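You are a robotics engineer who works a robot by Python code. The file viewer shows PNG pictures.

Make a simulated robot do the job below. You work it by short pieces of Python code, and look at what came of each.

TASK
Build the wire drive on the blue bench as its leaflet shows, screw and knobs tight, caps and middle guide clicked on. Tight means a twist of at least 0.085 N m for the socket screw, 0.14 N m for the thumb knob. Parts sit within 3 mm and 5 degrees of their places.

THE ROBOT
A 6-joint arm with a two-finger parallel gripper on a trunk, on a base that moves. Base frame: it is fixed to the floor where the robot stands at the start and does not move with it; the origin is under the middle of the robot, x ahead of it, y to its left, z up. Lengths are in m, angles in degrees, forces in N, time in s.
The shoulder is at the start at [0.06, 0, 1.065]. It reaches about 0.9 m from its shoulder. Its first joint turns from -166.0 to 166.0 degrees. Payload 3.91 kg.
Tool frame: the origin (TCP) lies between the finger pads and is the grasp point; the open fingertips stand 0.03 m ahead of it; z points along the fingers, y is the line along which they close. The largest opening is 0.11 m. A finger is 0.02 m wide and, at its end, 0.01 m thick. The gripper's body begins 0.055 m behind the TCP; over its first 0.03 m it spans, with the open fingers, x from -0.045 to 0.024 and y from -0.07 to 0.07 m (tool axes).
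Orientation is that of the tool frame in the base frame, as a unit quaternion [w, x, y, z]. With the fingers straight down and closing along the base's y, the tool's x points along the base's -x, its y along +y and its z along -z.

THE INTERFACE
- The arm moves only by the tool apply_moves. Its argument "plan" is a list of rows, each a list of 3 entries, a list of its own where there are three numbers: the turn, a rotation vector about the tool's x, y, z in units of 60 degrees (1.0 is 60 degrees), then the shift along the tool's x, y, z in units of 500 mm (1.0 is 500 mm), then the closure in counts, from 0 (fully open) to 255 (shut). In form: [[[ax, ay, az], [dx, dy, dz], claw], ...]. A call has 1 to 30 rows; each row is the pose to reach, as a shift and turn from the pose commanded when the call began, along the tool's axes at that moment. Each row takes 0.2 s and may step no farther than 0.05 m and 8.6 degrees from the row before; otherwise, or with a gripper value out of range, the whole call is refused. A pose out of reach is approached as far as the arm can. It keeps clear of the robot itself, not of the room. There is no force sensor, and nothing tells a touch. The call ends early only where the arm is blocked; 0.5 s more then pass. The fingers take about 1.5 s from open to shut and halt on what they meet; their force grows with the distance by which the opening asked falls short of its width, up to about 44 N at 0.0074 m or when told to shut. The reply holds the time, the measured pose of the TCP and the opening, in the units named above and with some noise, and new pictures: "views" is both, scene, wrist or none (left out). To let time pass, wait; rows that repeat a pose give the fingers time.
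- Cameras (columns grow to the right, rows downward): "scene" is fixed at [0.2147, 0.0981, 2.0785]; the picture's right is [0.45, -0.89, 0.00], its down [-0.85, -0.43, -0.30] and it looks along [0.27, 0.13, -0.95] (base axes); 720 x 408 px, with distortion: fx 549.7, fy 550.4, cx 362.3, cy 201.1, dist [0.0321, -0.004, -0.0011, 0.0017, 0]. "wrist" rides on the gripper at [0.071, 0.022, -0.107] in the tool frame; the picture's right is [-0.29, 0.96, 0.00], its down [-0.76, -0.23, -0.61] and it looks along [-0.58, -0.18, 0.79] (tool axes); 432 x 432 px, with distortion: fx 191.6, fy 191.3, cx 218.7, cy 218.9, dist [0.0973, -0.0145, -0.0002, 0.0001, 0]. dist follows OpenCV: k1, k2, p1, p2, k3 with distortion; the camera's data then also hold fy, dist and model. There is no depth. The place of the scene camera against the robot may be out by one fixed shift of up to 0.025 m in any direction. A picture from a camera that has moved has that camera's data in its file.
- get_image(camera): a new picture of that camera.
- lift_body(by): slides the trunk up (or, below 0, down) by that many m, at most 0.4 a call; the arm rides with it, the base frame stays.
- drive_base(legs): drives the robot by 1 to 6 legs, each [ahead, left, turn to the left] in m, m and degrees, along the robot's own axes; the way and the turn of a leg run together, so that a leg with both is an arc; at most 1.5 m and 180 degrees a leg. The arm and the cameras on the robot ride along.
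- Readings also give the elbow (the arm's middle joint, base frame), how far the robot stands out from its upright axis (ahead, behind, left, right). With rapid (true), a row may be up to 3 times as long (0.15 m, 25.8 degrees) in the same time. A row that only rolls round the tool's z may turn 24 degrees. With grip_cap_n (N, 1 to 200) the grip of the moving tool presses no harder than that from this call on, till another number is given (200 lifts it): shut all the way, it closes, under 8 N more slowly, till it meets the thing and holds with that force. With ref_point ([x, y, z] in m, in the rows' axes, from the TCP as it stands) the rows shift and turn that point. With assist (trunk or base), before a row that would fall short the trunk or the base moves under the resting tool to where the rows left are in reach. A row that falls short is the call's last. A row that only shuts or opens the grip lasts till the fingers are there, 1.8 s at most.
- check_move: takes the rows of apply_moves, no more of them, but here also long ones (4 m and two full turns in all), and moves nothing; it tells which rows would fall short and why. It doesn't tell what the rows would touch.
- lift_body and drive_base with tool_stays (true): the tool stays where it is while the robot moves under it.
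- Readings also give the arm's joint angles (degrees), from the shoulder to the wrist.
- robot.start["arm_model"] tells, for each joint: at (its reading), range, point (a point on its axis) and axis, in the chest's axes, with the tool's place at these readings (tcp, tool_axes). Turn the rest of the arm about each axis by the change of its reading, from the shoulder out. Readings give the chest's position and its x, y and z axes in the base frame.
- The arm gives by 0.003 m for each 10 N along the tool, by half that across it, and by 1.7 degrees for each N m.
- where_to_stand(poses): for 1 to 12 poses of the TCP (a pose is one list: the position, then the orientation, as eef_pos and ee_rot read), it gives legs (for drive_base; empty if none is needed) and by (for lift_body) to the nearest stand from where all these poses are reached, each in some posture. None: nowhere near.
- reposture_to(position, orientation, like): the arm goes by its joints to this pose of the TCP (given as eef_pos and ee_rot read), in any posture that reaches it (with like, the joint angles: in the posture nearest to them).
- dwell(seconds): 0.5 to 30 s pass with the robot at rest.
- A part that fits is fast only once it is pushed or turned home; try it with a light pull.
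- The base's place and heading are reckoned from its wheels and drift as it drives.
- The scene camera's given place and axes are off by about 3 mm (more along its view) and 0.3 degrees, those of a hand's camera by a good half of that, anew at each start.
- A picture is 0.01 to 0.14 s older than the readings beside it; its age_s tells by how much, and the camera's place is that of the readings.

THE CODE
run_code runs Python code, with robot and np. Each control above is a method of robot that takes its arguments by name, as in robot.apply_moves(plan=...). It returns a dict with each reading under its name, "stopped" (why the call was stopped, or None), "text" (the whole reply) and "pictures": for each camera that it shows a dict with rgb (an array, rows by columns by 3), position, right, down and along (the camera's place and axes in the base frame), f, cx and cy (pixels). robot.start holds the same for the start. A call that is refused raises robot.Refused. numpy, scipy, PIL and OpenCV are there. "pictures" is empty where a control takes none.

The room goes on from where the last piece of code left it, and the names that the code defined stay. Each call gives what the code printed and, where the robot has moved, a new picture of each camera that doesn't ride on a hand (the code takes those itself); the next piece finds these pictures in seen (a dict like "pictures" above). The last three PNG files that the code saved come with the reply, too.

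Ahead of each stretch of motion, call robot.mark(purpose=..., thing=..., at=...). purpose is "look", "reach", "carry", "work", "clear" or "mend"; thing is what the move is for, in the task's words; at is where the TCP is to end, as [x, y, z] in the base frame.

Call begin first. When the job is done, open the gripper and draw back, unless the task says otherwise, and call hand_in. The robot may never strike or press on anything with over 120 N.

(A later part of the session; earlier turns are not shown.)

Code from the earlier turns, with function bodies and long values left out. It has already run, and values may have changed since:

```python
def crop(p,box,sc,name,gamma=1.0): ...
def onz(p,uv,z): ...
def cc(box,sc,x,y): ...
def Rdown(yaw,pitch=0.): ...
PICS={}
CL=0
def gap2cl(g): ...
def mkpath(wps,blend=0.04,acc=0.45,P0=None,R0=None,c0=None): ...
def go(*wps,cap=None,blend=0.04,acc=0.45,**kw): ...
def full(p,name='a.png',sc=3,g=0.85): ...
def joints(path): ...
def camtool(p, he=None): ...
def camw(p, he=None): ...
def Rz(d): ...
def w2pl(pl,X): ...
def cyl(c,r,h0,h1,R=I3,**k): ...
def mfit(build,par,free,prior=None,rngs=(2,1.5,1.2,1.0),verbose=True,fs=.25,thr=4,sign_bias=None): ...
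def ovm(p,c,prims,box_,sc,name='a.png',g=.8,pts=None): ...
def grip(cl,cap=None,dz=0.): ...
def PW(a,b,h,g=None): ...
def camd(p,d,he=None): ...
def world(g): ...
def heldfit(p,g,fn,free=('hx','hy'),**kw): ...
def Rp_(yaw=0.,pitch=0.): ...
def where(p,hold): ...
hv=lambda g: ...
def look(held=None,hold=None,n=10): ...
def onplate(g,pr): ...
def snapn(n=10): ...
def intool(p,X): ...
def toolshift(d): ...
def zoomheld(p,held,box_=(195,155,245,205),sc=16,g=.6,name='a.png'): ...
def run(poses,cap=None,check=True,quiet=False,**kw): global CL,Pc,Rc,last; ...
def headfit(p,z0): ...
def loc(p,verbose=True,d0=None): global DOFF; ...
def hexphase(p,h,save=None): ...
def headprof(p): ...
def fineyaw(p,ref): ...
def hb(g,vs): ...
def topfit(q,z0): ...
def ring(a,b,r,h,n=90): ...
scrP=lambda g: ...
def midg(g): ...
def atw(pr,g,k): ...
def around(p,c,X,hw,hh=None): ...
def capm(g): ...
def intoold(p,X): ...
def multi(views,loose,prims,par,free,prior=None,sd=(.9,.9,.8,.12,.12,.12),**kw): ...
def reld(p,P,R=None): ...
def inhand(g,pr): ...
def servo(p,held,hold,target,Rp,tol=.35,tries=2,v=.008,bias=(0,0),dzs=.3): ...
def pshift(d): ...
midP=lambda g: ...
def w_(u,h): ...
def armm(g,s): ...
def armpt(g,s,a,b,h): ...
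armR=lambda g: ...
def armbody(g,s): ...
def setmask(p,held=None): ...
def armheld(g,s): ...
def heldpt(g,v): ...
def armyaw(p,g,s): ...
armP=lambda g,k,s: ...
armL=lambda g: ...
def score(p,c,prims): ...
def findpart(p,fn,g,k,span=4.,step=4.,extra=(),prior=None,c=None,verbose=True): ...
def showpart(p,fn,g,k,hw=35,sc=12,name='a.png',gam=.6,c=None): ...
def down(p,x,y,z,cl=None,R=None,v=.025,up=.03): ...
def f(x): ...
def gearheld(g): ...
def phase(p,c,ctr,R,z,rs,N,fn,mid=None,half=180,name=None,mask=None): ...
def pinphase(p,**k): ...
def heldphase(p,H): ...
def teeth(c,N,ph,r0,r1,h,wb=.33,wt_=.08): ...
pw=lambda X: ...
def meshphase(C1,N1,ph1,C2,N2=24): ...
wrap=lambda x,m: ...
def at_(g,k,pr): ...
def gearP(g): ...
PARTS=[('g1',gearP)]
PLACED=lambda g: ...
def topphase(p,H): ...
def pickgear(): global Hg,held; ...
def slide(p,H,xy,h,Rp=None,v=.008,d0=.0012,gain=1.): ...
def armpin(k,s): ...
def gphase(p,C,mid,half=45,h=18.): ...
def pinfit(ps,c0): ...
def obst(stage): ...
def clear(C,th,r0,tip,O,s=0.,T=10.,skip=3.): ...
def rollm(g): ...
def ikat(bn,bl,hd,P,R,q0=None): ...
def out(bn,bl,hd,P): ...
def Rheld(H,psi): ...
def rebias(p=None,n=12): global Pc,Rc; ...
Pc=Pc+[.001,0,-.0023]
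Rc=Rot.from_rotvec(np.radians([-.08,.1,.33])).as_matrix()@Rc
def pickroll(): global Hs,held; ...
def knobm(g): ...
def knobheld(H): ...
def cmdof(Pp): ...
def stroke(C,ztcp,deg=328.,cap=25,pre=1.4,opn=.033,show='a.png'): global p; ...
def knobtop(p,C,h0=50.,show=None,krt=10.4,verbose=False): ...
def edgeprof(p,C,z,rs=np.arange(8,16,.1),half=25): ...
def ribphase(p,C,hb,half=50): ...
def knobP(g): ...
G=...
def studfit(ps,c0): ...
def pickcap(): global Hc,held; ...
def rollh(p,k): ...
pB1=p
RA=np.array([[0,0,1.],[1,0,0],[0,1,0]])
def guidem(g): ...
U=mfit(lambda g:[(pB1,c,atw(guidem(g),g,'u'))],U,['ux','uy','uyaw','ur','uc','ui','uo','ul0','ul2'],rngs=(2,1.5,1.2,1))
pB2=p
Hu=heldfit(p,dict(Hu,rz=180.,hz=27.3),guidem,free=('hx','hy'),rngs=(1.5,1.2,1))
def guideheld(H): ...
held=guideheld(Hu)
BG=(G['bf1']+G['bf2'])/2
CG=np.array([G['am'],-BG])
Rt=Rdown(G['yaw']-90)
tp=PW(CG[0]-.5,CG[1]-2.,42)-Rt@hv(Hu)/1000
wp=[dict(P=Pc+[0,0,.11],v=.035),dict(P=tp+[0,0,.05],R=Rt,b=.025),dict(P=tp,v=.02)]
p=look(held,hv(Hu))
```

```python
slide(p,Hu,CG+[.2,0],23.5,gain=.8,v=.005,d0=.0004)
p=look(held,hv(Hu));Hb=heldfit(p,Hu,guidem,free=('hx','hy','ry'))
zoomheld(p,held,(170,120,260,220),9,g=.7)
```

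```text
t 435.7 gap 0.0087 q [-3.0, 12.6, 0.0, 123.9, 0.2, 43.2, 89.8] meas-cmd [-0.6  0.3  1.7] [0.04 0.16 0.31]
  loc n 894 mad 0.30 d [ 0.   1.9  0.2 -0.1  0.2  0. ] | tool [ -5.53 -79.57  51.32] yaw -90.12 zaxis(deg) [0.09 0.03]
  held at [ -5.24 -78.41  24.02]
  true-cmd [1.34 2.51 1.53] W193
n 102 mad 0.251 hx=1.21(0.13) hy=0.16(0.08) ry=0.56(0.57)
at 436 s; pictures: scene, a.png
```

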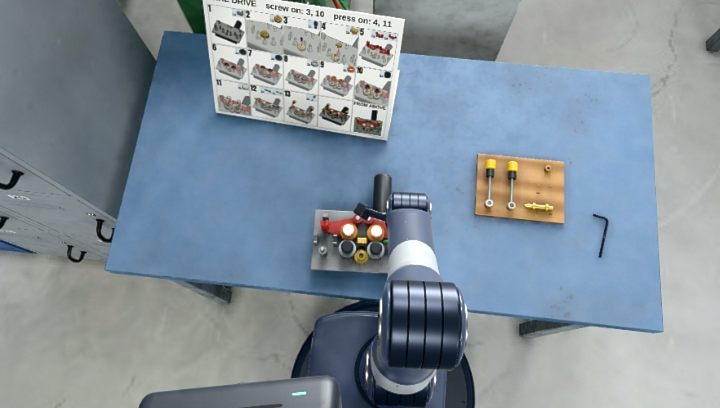

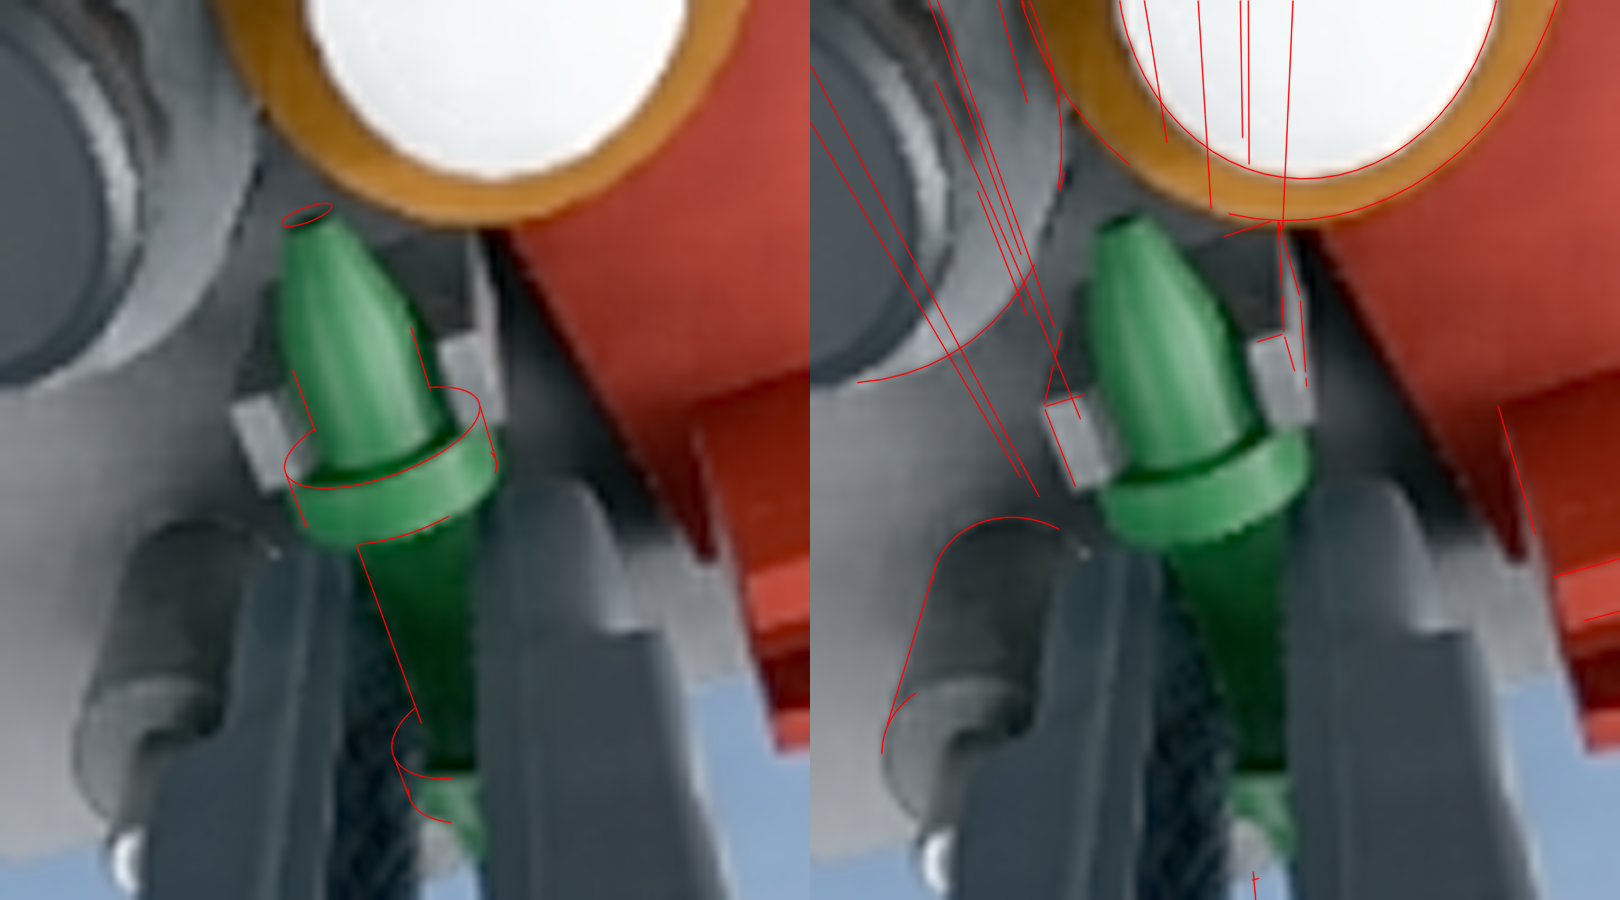

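```python
robot.mark(purpose='clear',thing='green guide',at=list(Pc+[0,0,.06]))
P=pshift([.6,0,-.3]);run([(P,Rc,255),(P,Rc,gap2cl(.0123))])
go(dict(P=Pc+[0,0,.014],v=.008,b=.004),dict(P=Pc+[0,0,.06],v=.03))
G.update({k:U[k] for k in('ur','uc','ui','uo','ul0','ul1','ul2','ut')},u1a=CG[0],u1b=CG[1],u1h=23.8,u1ya=90.)
p=look(guideheld(dict(Hu,hz=87.)));setmask(p)
Gt=mfit(lambda g:[(p,camd(p,p['d']),onplate(g,at_(g,'u1',guidem(g))))],G,['u1a','u1b','u1h','u1ya'])
G.update({k:Gt[k] for k in('u1a','u1b','u1ya')});PARTS.append(('u1',guidem))
G=mfit(lambda g:[(p,camd(p,p['d']),world(g))],G,['Ra','Rb','Rya','c2a','c2b','o2a','o2b'],prior=dict(Ra=.3,Rb=.3),rngs=(2,1.5,1.2))
ovm(p,camd(p,p['d']),world(G),(160,80,290,200),10,g=.8);
```

```text
t 436.6 gap 0.0118 q [-3.0, 12.9, 0.0, 123.9, 0.2, 42.9, 89.7] meas-cmd [0.2 0.7 0.6] [0.07 0.   0.22]
t 438.1 gap 0.0118 q [-3.0, 3.9, 0.0, 119.1, 0.2, 56.6, 89.8] meas-cmd [-0.5  0.1  0.6] [0.07 0.   0.22]
  loc n 1148 mad 0.25 d [-0.4  2.6  0.9 -0.1  0.3  0.1] | tool [ -4.7  -79.8  110.93] yaw -90.10 zaxis(deg) [0.08 0.11]
  true-cmd [1.57 2.28 1.44] W194
n 161 mad 0.154 u1a=-5.60(0.14) u1b=-79.05(0.30) u1h=22.67(0.90) u1ya=90.09(0.25)
n 1385 mad 0.187 Ra=46.87(0.06) Rb=-11.73(0.05) Rya=-0.01(0.10) c2a=13.26(0.06) c2b=-29.46(0.06) o2a=12.54(0.06) o2b=-28.65(0.05)
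at 438 s; pictures: scene, a.png
```

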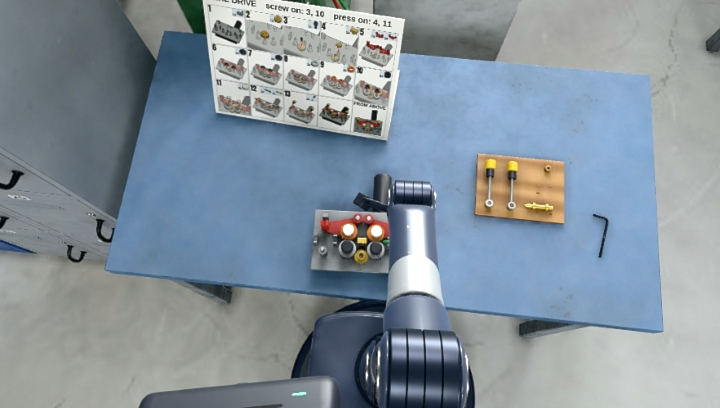

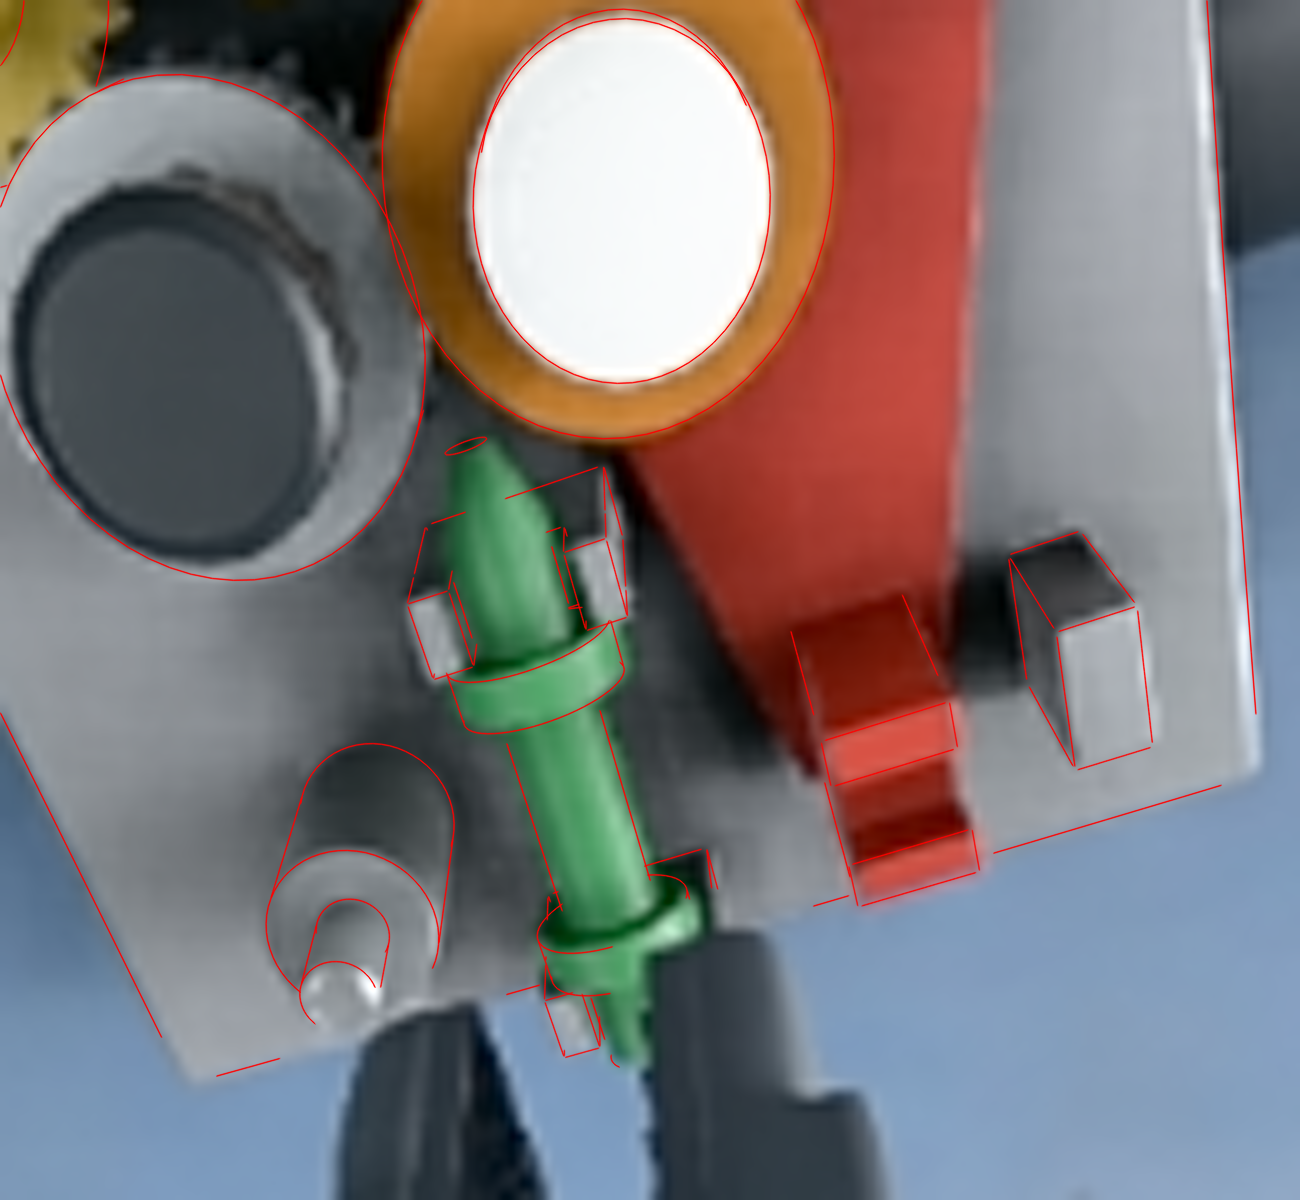

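```python
c=camw(pB1);bx=(150,60,290,200)
c1=onz(c,cc(bx,9,295,895),.8764)*1000;c2=onz(c,cc(bx,9,388,1098),.8764)*1000;m=(c1+c2)/2
V=dict(U,ux=m[0],uy=m[1],uyaw=np.degrees(np.arctan2(*(c1-c2)[1::-1])),zt=876.4)
V=mfit(lambda g:[(q,camw(q),atw(guidem(g),g,'u')) for q in(pB1,pB2)],V,['ux','uy','uyaw'],rngs=(4,3,2,1.5,1.2,1))
robot.mark(purpose='reach',thing='brass guide',at=[V['ux']/1000,V['uy']/1000,.904])
Rg=Rdown(V['uyaw']-180);Pg=np.array([V['ux']/1000,V['uy']/1000,.9205])
wp=[dict(P=Pg+[0,0,.07],R=Rg,cl=gap2cl(.02),b=.04),dict(P=Pg,v=.025)]
run(mkpath(wp))
p=snapn();setmask(p);pB3=p
V2=mfit(lambda g:[(p,camw(p),atw(guidem(g),g,'u'))],V,['ux','uy','uyaw','zt'],prior=dict(zt=1),rngs=(4,3,2,1.5,1.2,1))
t_=intool(p,[V2['ux'],V2['uy'],V2['zt']]);print(t_,intool(p,[V2['ux'],V2['uy'],V2['zt']]+Rz(V2['uyaw'])@[30,0,0]))
ovm(p,camw(p),atw(guidem(V2),V2,'u'),(160,110,270,210),10,'a.png',g=.9);
```

```text
n 243 mad 0.207 ux=719.10(0.07) uy=-84.95(0.07) uyaw=110.58(0.26)
t 441.5 gap 0.0195 q [37.1, 44.5, 0.0, 81.3, -0.3, 54.3, 53.3] meas-cmd [ 0.  -0.1 -1.6] [-0.12  0.22  0.04]
  W195 [720.  -83.6 919.2]
n 167 mad 0.138 ux=719.65(0.06) uy=-84.57(0.21) uyaw=110.43(0.21) zt=875.44(0.41)
[-0.6241 -0.4955 43.7303] [29.3756 -0.4193 43.6437]
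at 442 s; pictures: scene, a.png
```

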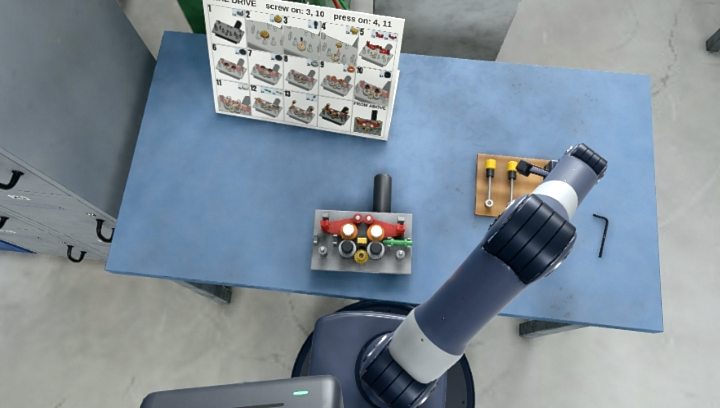

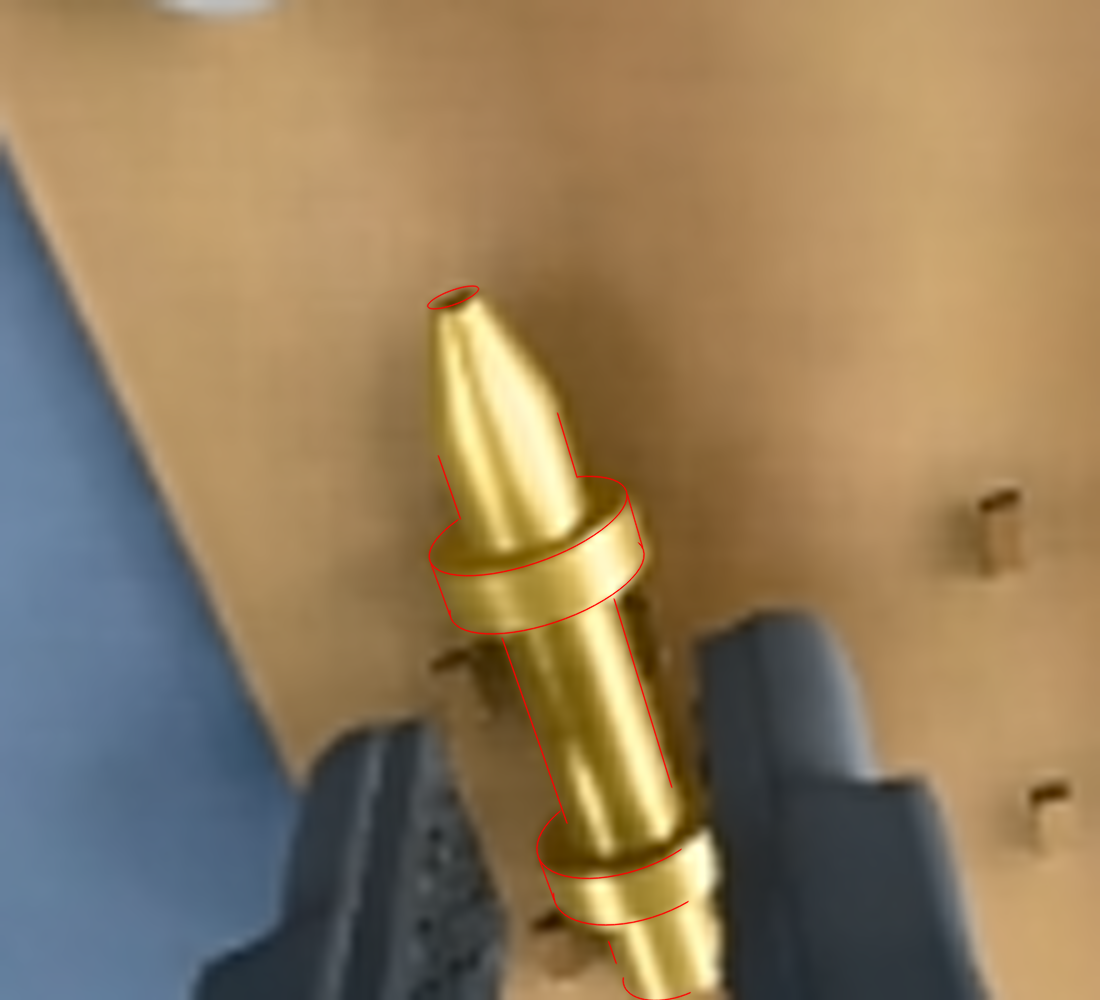

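```python
import inspect
P=toolshift([t_[0]-.1,t_[1],t_[2]-26.9])
robot.mark(purpose='reach',thing='brass guide',at=P.tolist())
go(dict(P=P+[0,0,.009],v=.012,b=.004),dict(P=P,v=.01))
p=snapn()
Hu=heldfit(p,dict(U,hx=0,hy=0,hz=26.9,rx=0,ry=0,rz=180),guidem,free=('hx','hy','hz','rz'),prior=dict(hz=1.))
```

```text
t 442.5 gap 0.0195 q [37.2, 46.0, 0.0, 81.9, -0.3, 52.2, 53.2] meas-cmd [0.4 0.5 0.7] [-0.12  0.22  0.04]
  W196 [719.2 -83.2 904.3]
n 170 mad 0.152 hx=-0.51(0.20) hy=0.74(0.09) hz=27.66(0.39) rz=179.88(0.17)
at 442 s; pictures: scene
```

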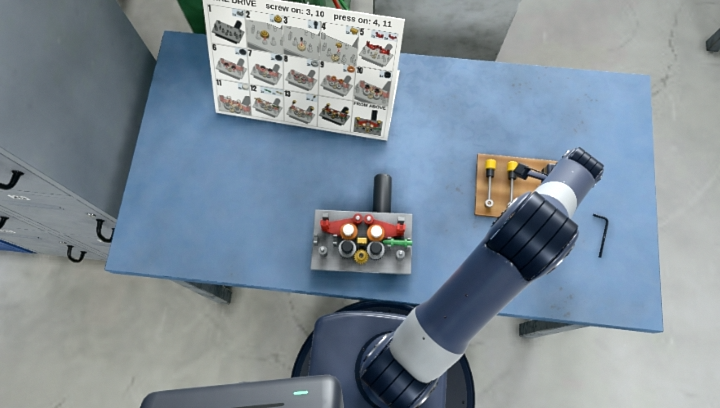

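```python
ovm(p,camtool(p),guideheld(Hu),(150,110,290,250),7,'a.png')
full(p,'b.png',sc=2)
```

```text
at 442 s; pictures: a.png, b.png
```

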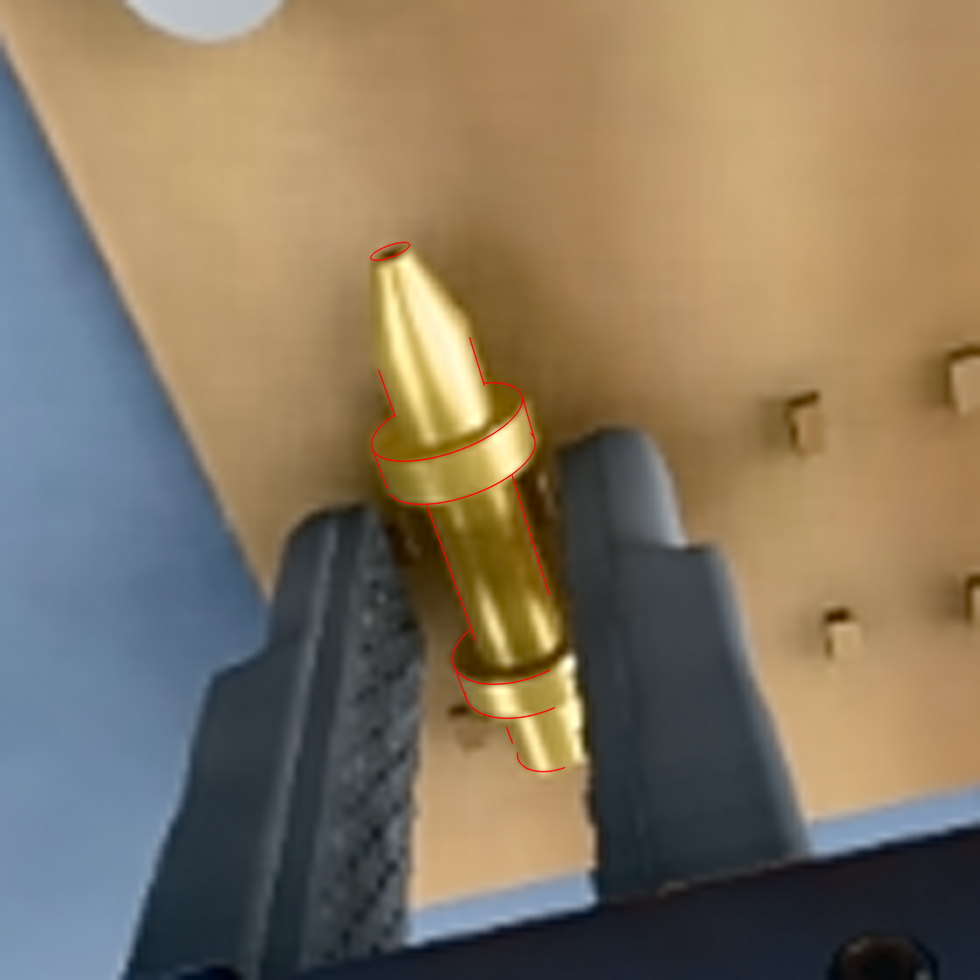

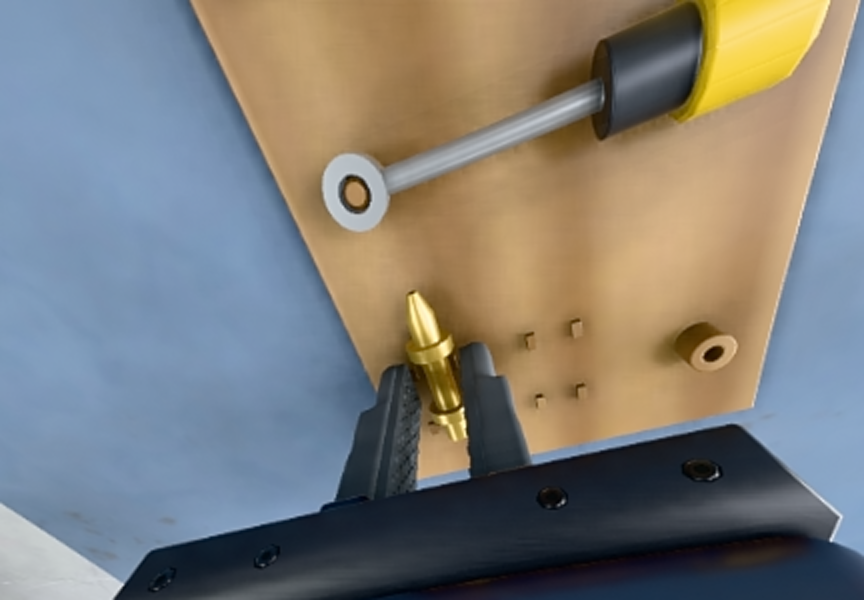

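```python
pB4=p
grip(255,cap=25)
p=snapn()
Hu=heldfit(p,dict(Hu,rz=180),guidem,free=('hx','hy','hz'),prior=dict(hz=.5))
held=guideheld(Hu)
ovm(p,camtool(p),held,(150,110,290,250),7,'a.png')
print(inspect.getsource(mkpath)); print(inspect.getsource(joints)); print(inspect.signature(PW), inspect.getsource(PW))
```

```text
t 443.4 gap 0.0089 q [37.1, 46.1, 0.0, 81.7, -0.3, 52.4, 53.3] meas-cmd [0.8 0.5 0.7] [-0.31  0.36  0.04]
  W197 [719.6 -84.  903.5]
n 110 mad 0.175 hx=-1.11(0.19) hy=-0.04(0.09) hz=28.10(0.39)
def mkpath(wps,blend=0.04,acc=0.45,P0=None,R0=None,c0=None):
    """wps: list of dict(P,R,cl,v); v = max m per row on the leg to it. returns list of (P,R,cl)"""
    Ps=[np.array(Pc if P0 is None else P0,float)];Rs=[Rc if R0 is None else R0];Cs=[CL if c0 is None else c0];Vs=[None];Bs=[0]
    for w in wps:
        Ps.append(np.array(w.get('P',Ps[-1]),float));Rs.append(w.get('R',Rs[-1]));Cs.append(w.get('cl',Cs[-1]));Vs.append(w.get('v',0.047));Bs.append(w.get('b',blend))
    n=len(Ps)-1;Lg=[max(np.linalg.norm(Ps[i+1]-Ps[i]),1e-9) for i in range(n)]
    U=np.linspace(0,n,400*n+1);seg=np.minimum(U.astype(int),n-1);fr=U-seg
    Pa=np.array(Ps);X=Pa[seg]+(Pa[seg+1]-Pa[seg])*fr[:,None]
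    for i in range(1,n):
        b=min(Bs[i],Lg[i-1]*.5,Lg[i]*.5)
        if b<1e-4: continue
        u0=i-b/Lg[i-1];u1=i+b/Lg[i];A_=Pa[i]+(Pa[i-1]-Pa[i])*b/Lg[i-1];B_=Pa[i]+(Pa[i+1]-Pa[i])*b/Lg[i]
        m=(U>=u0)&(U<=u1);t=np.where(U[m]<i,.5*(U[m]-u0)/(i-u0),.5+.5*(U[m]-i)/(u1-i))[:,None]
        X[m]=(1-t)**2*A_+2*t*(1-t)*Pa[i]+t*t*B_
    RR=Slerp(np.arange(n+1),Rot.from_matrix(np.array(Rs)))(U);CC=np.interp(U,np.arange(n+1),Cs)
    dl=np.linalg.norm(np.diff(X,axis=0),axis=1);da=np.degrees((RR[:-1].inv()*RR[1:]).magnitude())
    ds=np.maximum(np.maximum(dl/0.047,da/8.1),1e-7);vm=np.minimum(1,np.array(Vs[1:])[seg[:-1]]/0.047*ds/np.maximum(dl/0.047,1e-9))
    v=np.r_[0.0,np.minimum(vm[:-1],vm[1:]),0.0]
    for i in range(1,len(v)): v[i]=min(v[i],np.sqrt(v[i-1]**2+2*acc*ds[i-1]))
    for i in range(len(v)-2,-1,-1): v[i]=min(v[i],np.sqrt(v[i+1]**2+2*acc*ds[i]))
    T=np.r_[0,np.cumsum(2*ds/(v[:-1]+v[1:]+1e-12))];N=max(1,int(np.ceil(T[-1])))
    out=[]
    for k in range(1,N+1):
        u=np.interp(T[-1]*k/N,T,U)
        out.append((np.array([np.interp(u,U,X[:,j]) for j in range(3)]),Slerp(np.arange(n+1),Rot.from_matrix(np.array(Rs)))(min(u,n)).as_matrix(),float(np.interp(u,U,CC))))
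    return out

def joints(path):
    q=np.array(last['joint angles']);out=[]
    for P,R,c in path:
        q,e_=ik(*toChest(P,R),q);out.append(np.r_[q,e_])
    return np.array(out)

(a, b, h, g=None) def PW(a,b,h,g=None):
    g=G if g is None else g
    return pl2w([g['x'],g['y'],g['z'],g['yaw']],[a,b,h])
at 443 s; pictures: scene, a.png
```

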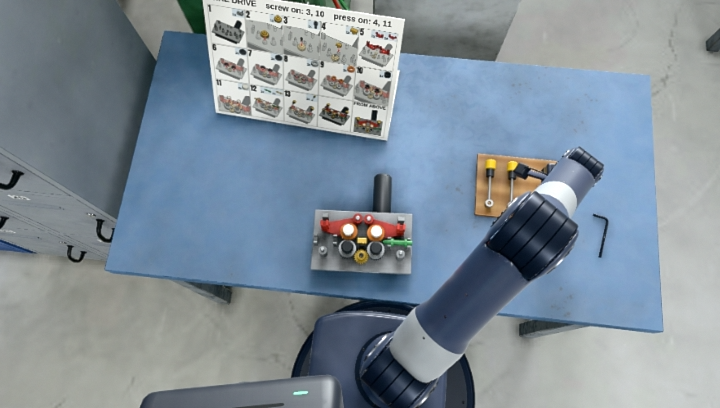

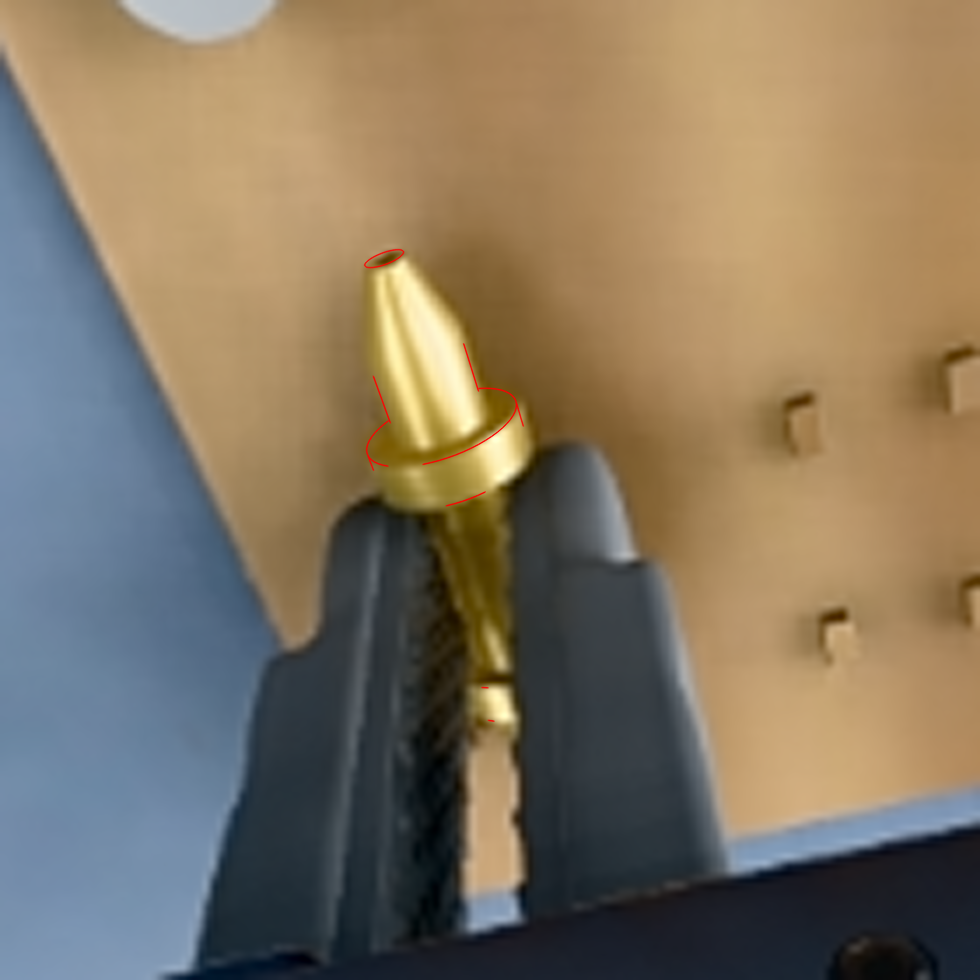

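```python
ks=list(PICS.keys())[-14:];print(ks)
for k in ks:
    q=PICS[k]
    try:
        print(k, q.get('gap'), end=' ')
        H_=heldfit(q,dict(U,hx=0,hy=0,hz=27.3,rx=0,ry=0,rz=180),guidem,free=('hx','hy','hz'),prior=dict(hz=3.))
    except Exception as e: print(e)
print(p.keys())
```

```text
['W184', 'W185', 'W186', 'W187', 'W188', 'W189', 'W190', 'W191', 'W192', 'W193', 'W194', 'W195', 'W196', 'W197']
W184 None n 82 mad 0.339 hx=-1.35(0.46) hy=0.34(0.16) hz=28.02(0.80)
W185 None n 79 mad 0.372 hx=-1.49(0.57) hy=-0.15(0.19) hz=29.36(1.09)
W186 None n 65 mad 0.306 hx=-2.63(0.51) hy=0.03(0.21) hz=32.39(1.16)
W187 None n 75 mad 0.250 hx=0.50(0.45) hy=0.19(0.16) hz=24.87(0.99)
W188 None n 180 mad 0.145 hx=0.94(0.19) hy=-0.30(0.08) hz=27.18(0.37)
W189 None n 118 mad 0.184 hx=1.07(0.26) hy=0.21(0.11) hz=27.45(0.57)
W190 None n 106 mad 0.159 hx=1.04(0.27) hy=0.27(0.12) hz=27.48(0.59)
W191 None n 107 mad 0.204 hx=0.90(0.26) hy=0.11(0.12) hz=27.81(0.58)
W192 None n 111 mad 0.263 hx=0.66(0.27) hy=0.07(0.12) hz=28.33(0.61)
W193 None n 98 mad 0.213 hx=0.34(0.27) hy=-0.35(0.15) hz=28.80(0.61)
W194 None n 83 mad 0.199 hx=-0.49(0.38) hy=0.34(0.19) hz=27.27(0.95)
W195 None n 99 mad 0.298 hx=0.53(0.32) hy=-0.17(0.13) hz=28.03(0.69)
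W196 None n 169 mad 0.149 hx=-0.64(0.21) hy=0.69(0.09) hz=27.92(0.41)
W197 None n 113 mad 0.145 hx=-1.49(0.24) hy=-0.19(0.11) hz=28.94(0.52)
dict_keys(['position', 'right', 'down', 'along', 'f', 'cx', 'cy', 'fy', 'dist', 'model', 'age_s', 'rgb', 'r', 'Pc', 'Rc', 'rd', 'gm'])
at 443 s; pictures: none, as the robot has not moved
```

```python
Hu=dict(Hu,hx=-0.75,hy=0.0,hz=27.8,rz=180);held=guideheld(Hu)
CG=(G['am'],BG);print(CG)
Rt=Rdown(G['yaw']+90)
Rpl=Rp_(90)
tp=np.array([CG[0],CG[1],42.])-Rpl@hv(Hu)
Pt=PW(tp[0]-0.5,tp[1]-1.5,tp[2]-.3)
P0=Pc.copy();y0=-69.4;y1=G['yaw']+90
zc=PW(0,0,125)[2]
print(P0,Pt,zc)
A=np.r_[P0[:2],zc];B=np.r_[Pt[:2],zc]
wps=[dict(P=P0+[0,0,.016],v=.012,b=.005),dict(P=P0+[0,0,.05],v=.025,b=.01),dict(P=A+[0,0,.01],R=Rdown(y0+12),b=.04),dict(P=(A+B)/2+[0,0,.015],R=Rdown((y0+y1)/2),b=.1),dict(P=B+[0,0,.005],R=Rdown(y1-8),b=.03),dict(P=Pt+[0,0,.02],R=Rt,v=.025,b=.008),dict(P=Pt,v=.012)]
path=mkpath(wps);J=joints(path);print(len(path));print(J[::3].round(1))
for P,R,c in path[::2]: print(w2pl([G['x'],G['y'],G['z'],G['yaw']],P).round(0),end=' ')
```

```text
(np.float64(-5.079081619525887), np.float64(78.95172596634939))
[ 0.7189 -0.0858  0.9037] [0.4256 0.3041 0.9754] 1.0308837440001646
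29
[[ 37.2  45.    0.   81.8   0.   53.1  53.    0. ]
 [ 37.2  38.3   0.   78.9   0.   62.7  49.    0. ]
 [ 33.7  28.8   0.   82.7  -0.   68.5  29.3   0. ]
 [ 26.7  21.1   0.   93.3  -0.   65.5  11.9   0. ]
 [ 17.8  14.5   0.  101.6  -0.   63.9  -3.4   0. ]
 [  6.7   9.4   0.  107.6  -0.   62.9 -16.6   0. ]
 [ -6.    6.6   0.  111.1  -0.   62.3 -28.2   0. ]
 [-19.8   6.2   0.  112.   -0.   61.7 -38.6   0. ]
 [-32.9   8.6   0.  110.5  -0.   60.9 -49.9   0. ]
 [-34.5  14.9   0.  114.1  -0.1  50.9 -58.7   0. ]]
[ 103. -399.    6.] [ 103. -399.   44.] [ 101. -392.  122.] [  92. -353.  136.] [  81. -305.  137.] [  70. -257.  138.] [  59. -209.  139.] [  48. -160.  138.] [  38. -114.  138.] [ 27. -68. 136.] [ 17. -22. 134.] [  7.  23. 132.] [ -3.  67. 128.] [-6. 77. 90.] [-6. 77. 70.]
at 443 s; pictures: none, as the robot has not moved
```

```python
robot.mark(purpose='carry',thing='brass guide',at=Pt.tolist())
run(path)
p=look(held,hv(Hu))
H2=heldfit(p,Hu,guidem,free=('hx','hy','hz','ry'),prior=dict(hz=.5))
ovm(p,cc(p) if False else camtool(p),held,(130,90,310,270),5,'a.png')
```

```text
t 450.3 gap 0.0089 q [-34.4, 15.9, 0.0, 114.8, 0.2, 49.5, -59.1] meas-cmd [-1.9  1.4 -0.3] [-0.13  0.22 -0.07]
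  loc n 1129 mad 0.28 d [ 0.6  0.8 -1.1 -0.2 -0.2  0.1] | tool [-5.41 79.84 69.86] yaw 90.11 zaxis(deg) [-0.03 -0.12]
  held at [-5.42 80.53 42.06]
  true-cmd [0.17 3.14 0.36] W198
n 108 mad 0.166 hx=-0.69(0.22) hy=0.07(0.09) hz=27.61(0.39) ry=0.61(0.48)
at 450 s; pictures: scene, a.png
```

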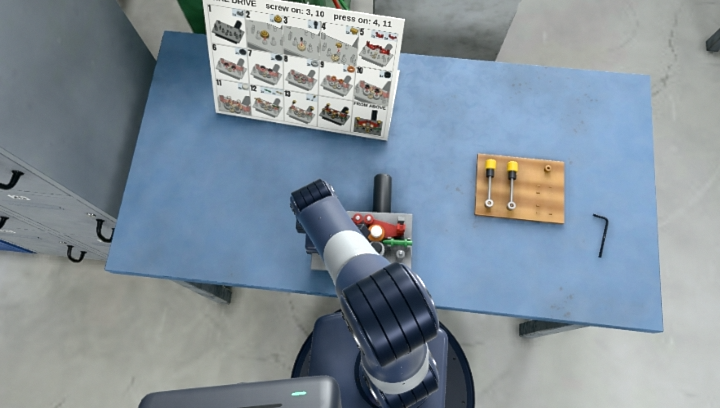

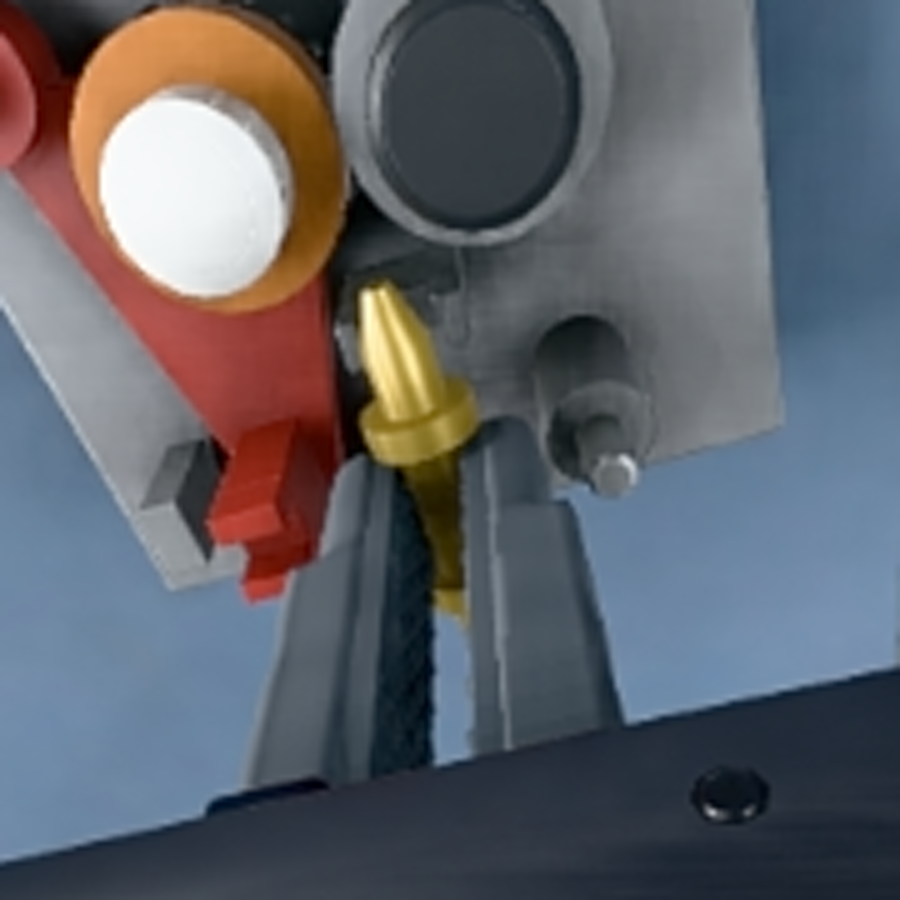

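```python
Hu=dict(Hu,hx=-0.7,hy=0.05,hz=27.65);held=guideheld(Hu)
slide(p,Hu,(CG[0]+.2,CG[1]),35,Rp=Rp_(90),gain=.85)
p=look(held,hv(Hu))
full(p,'a.png',sc=3)
```

```text
t 451.1 gap 0.0089 q [-34.1, 16.9, 0.0, 115.1, 0.2, 48.1, -59.5] meas-cmd [-0.9  1.6  0.9] [-0.25  0.2   0.04]
  loc n 1122 mad 0.29 d [-1.   2.3 -0.7 -0.2 -0.2 -0. ] | tool [-3.82 78.49 63.15] yaw 90.09 zaxis(deg) [-0.08 -0.28]
  held at [-3.91 79.05 35.5 ]
  true-cmd [1.27 3.14 0.86] W199
at 451 s; pictures: scene, a.png
```

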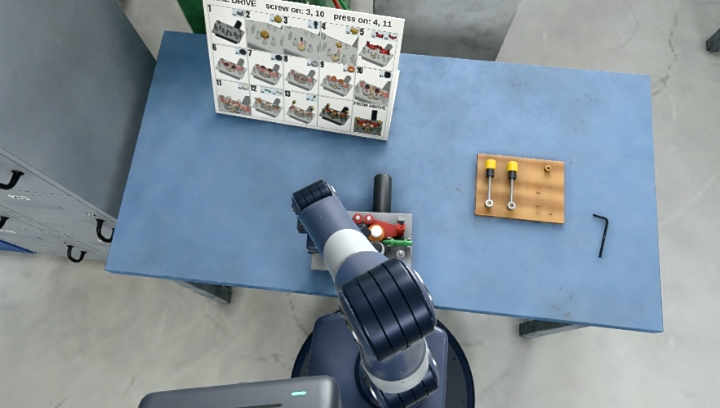

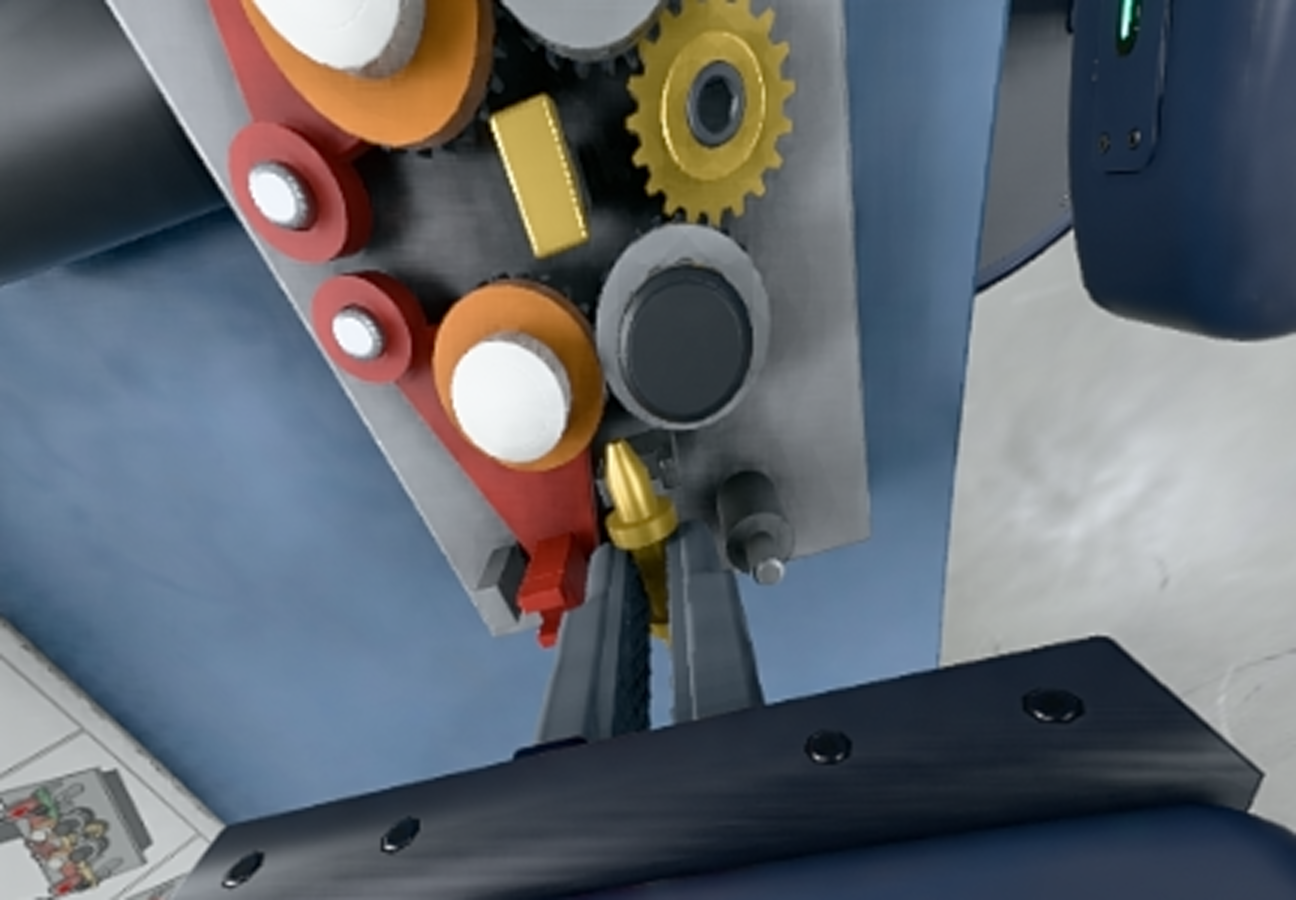

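```python
slide(p,Hu,(CG[0]+.2,CG[1]),30.5,Rp=Rp_(90),gain=.8)
p=look(held,hv(Hu))
crop(p,(150,110,290,250),7,'a.png',.6)
```

```text
t 452.0 gap 0.0089 q [-33.8, 17.2, 0.0, 115.8, 0.8, 46.9, -60.1] meas-cmd [-0.4 -0.7  0.9] [-0.1   0.42  0.28]
  loc n 1104 mad 0.30 d [-1.6  2.4 -0.6 -0.1 -0.2  0.1] | tool [-5.28 77.97 58.44] yaw 90.11 zaxis(deg) [-0.09  0.3 ]
  held at [-5.38 78.81 30.79]
  true-cmd [0.62 2.84 1.15] W200
at 452 s; pictures: scene, a.png
```

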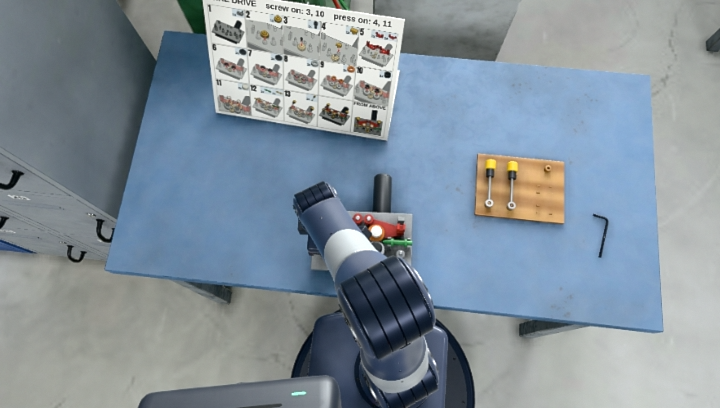

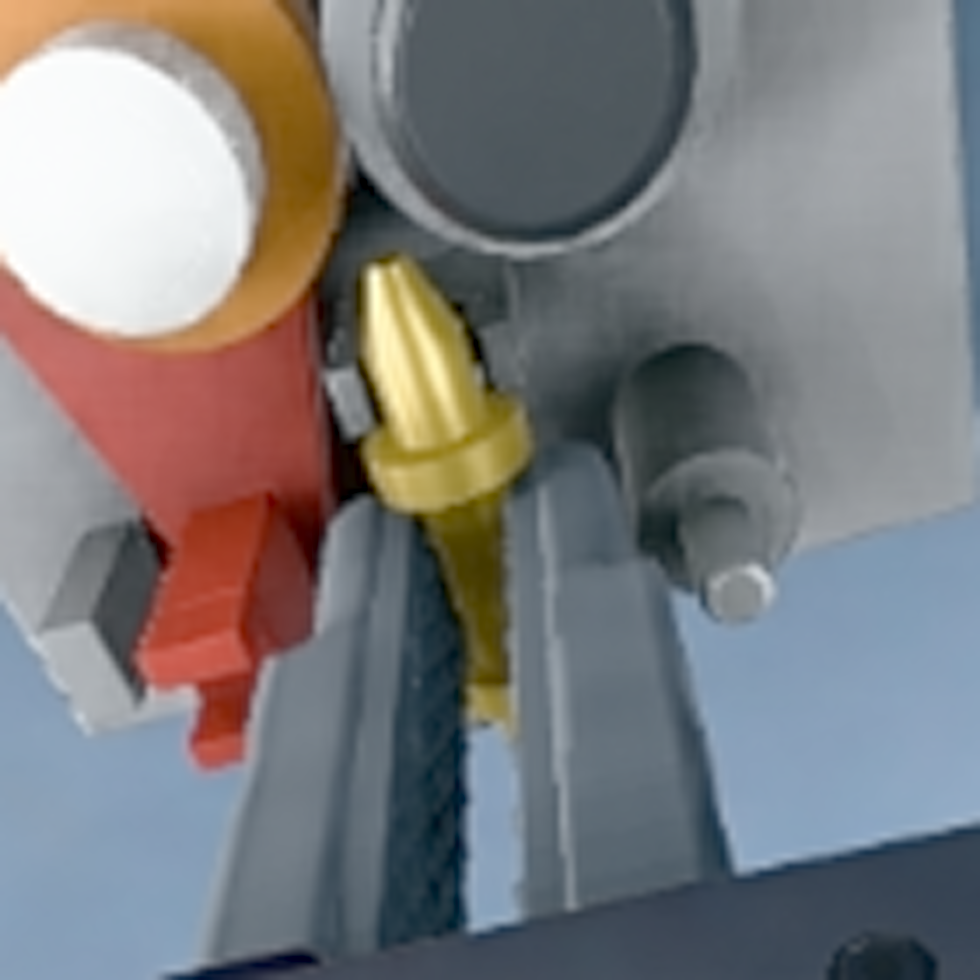

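```python
slide(p,Hu,(CG[0]+.2,CG[1]),23.5,Rp=Rp_(90),gain=.7)
p=look(held,hv(Hu))
H2=heldfit(p,Hu,guidem,free=('hx','hy','hz','ry'),prior=dict(hz=.5))
crop(p,(150,110,290,250),7,'a.png',.6)
```

```text
t 452.7 gap 0.0089 q [-34.1, 18.3, 0.0, 116.3, 0.2, 45.3, -59.3] meas-cmd [-0.9  0.6  1.8] [-0.05  0.34  0.23]
  loc n 1053 mad 0.32 d [-1.2  2.4 -0.8 -0.1 -0.2  0.1] | tool [-5.31 78.12 50.88] yaw 90.03 zaxis(deg) [ 0.21 -0.  ]
  held at [-5.26 78.82 23.23]
  true-cmd [0.29 2.75 0.87] W201
n 104 mad 0.205 hx=-0.78(0.26) hy=-0.00(0.10) hz=27.68(0.42) ry=0.31(0.55)
at 453 s; pictures: scene, a.png
```

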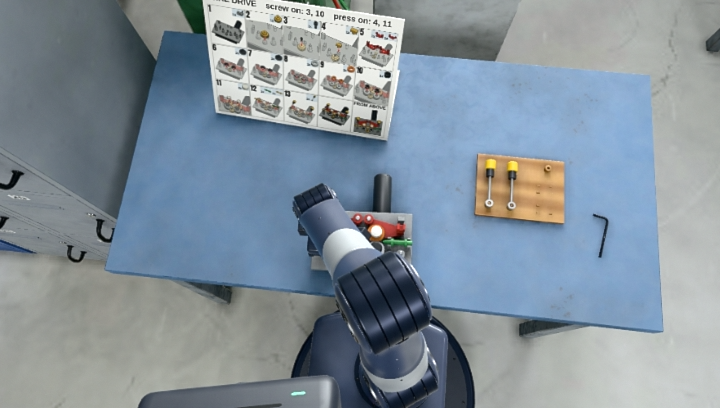

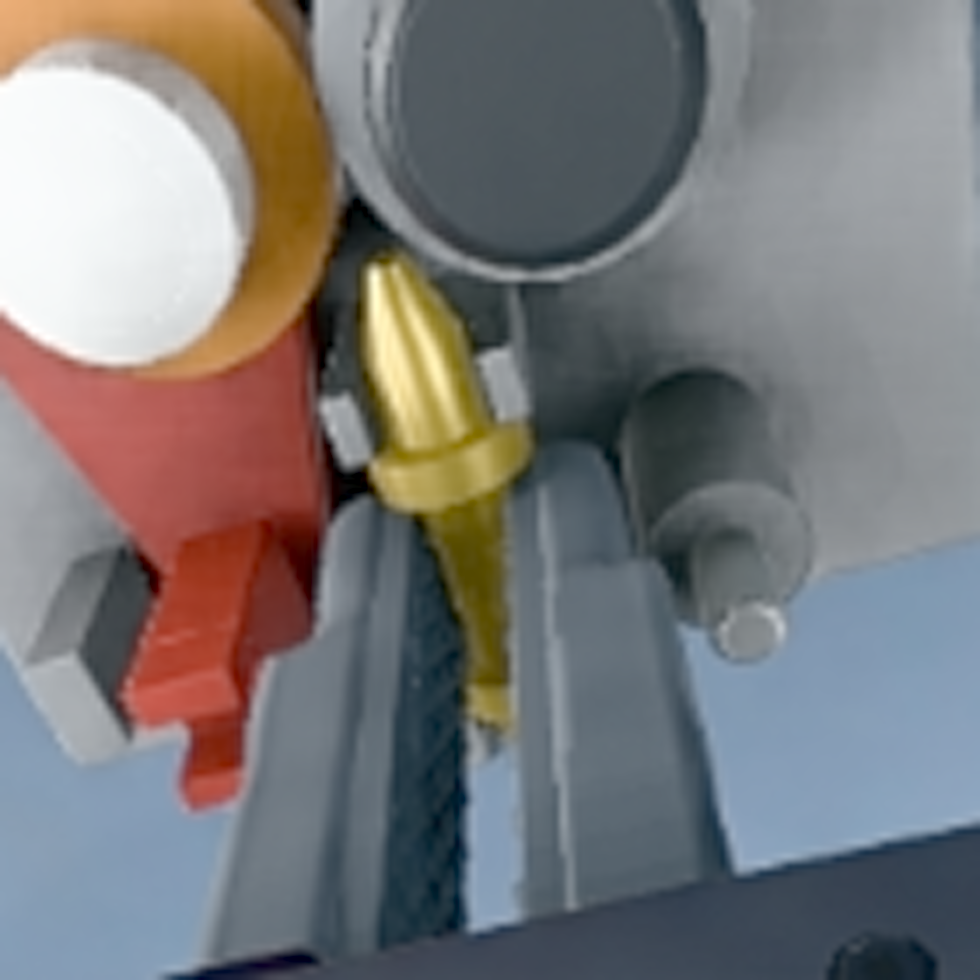

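```python
P1=pshift([.6,0,0])
robot.mark(purpose='clear',thing='brass guide',at=(P1+[0,0,.06]).tolist())
run([(P1,Rc,CL),(P1,Rc,gap2cl(.0123))]) if 'gap2cl' in globals() and gap2cl(.0123)<250 and gap2cl(.0123)>200 else print('check',gap2cl(.0123),gap2cl(12.3))
```

```text
t 453.2 gap 0.0117 q [-34.0, 18.5, 0.0, 116.1, 0.2, 45.3, -59.4] meas-cmd [-0.5 -0.1  0.4] [-0.05  0.34  0.23]
at 453 s; pictures: scene
```

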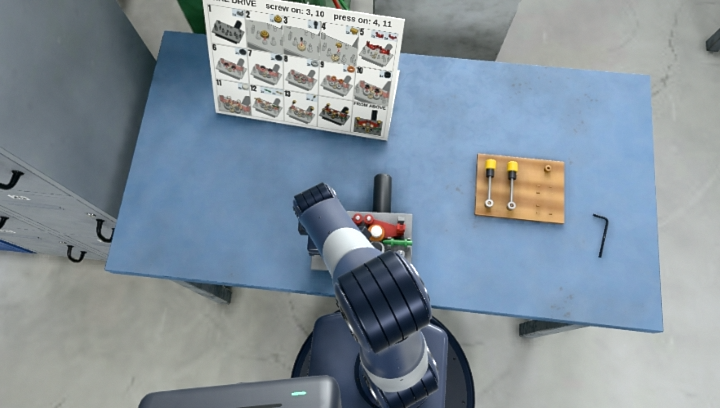

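```python
go(dict(P=P1+[0,0,.014],v=.008,b=.004),dict(P=P1+[0,0,.06],v=.03))
p=look()
pL=p
full(p,'a.png',sc=3)
print([k for k,f in PARTS]); print(RA)
```

```text
t 454.7 gap 0.0117 q [-34.1, 10.7, 0.0, 111.9, 0.1, 57.3, -59.3] meas-cmd [-0.1  2.   0.6] [-0.02  0.18  0.33]
  loc n 1345 mad 0.24 d [-0.1  2.8 -1.1 -0.1 -0.2  0.1] | tool [ -4.25  78.48 110.65] yaw 90.06 zaxis(deg) [0.13 0.01]
  true-cmd [0.75 3.11 0.65] W202
['g1', 'g2', 'g3', 'g4', 's1', 's2', 'o1', 'o2', 'k1', 'k2', 'c1', 'c2', 'u1']
[[0. 0. 1.]
 [1. 0. 0.]
 [0. 1. 0.]]
at 455 s; pictures: scene, a.png
```

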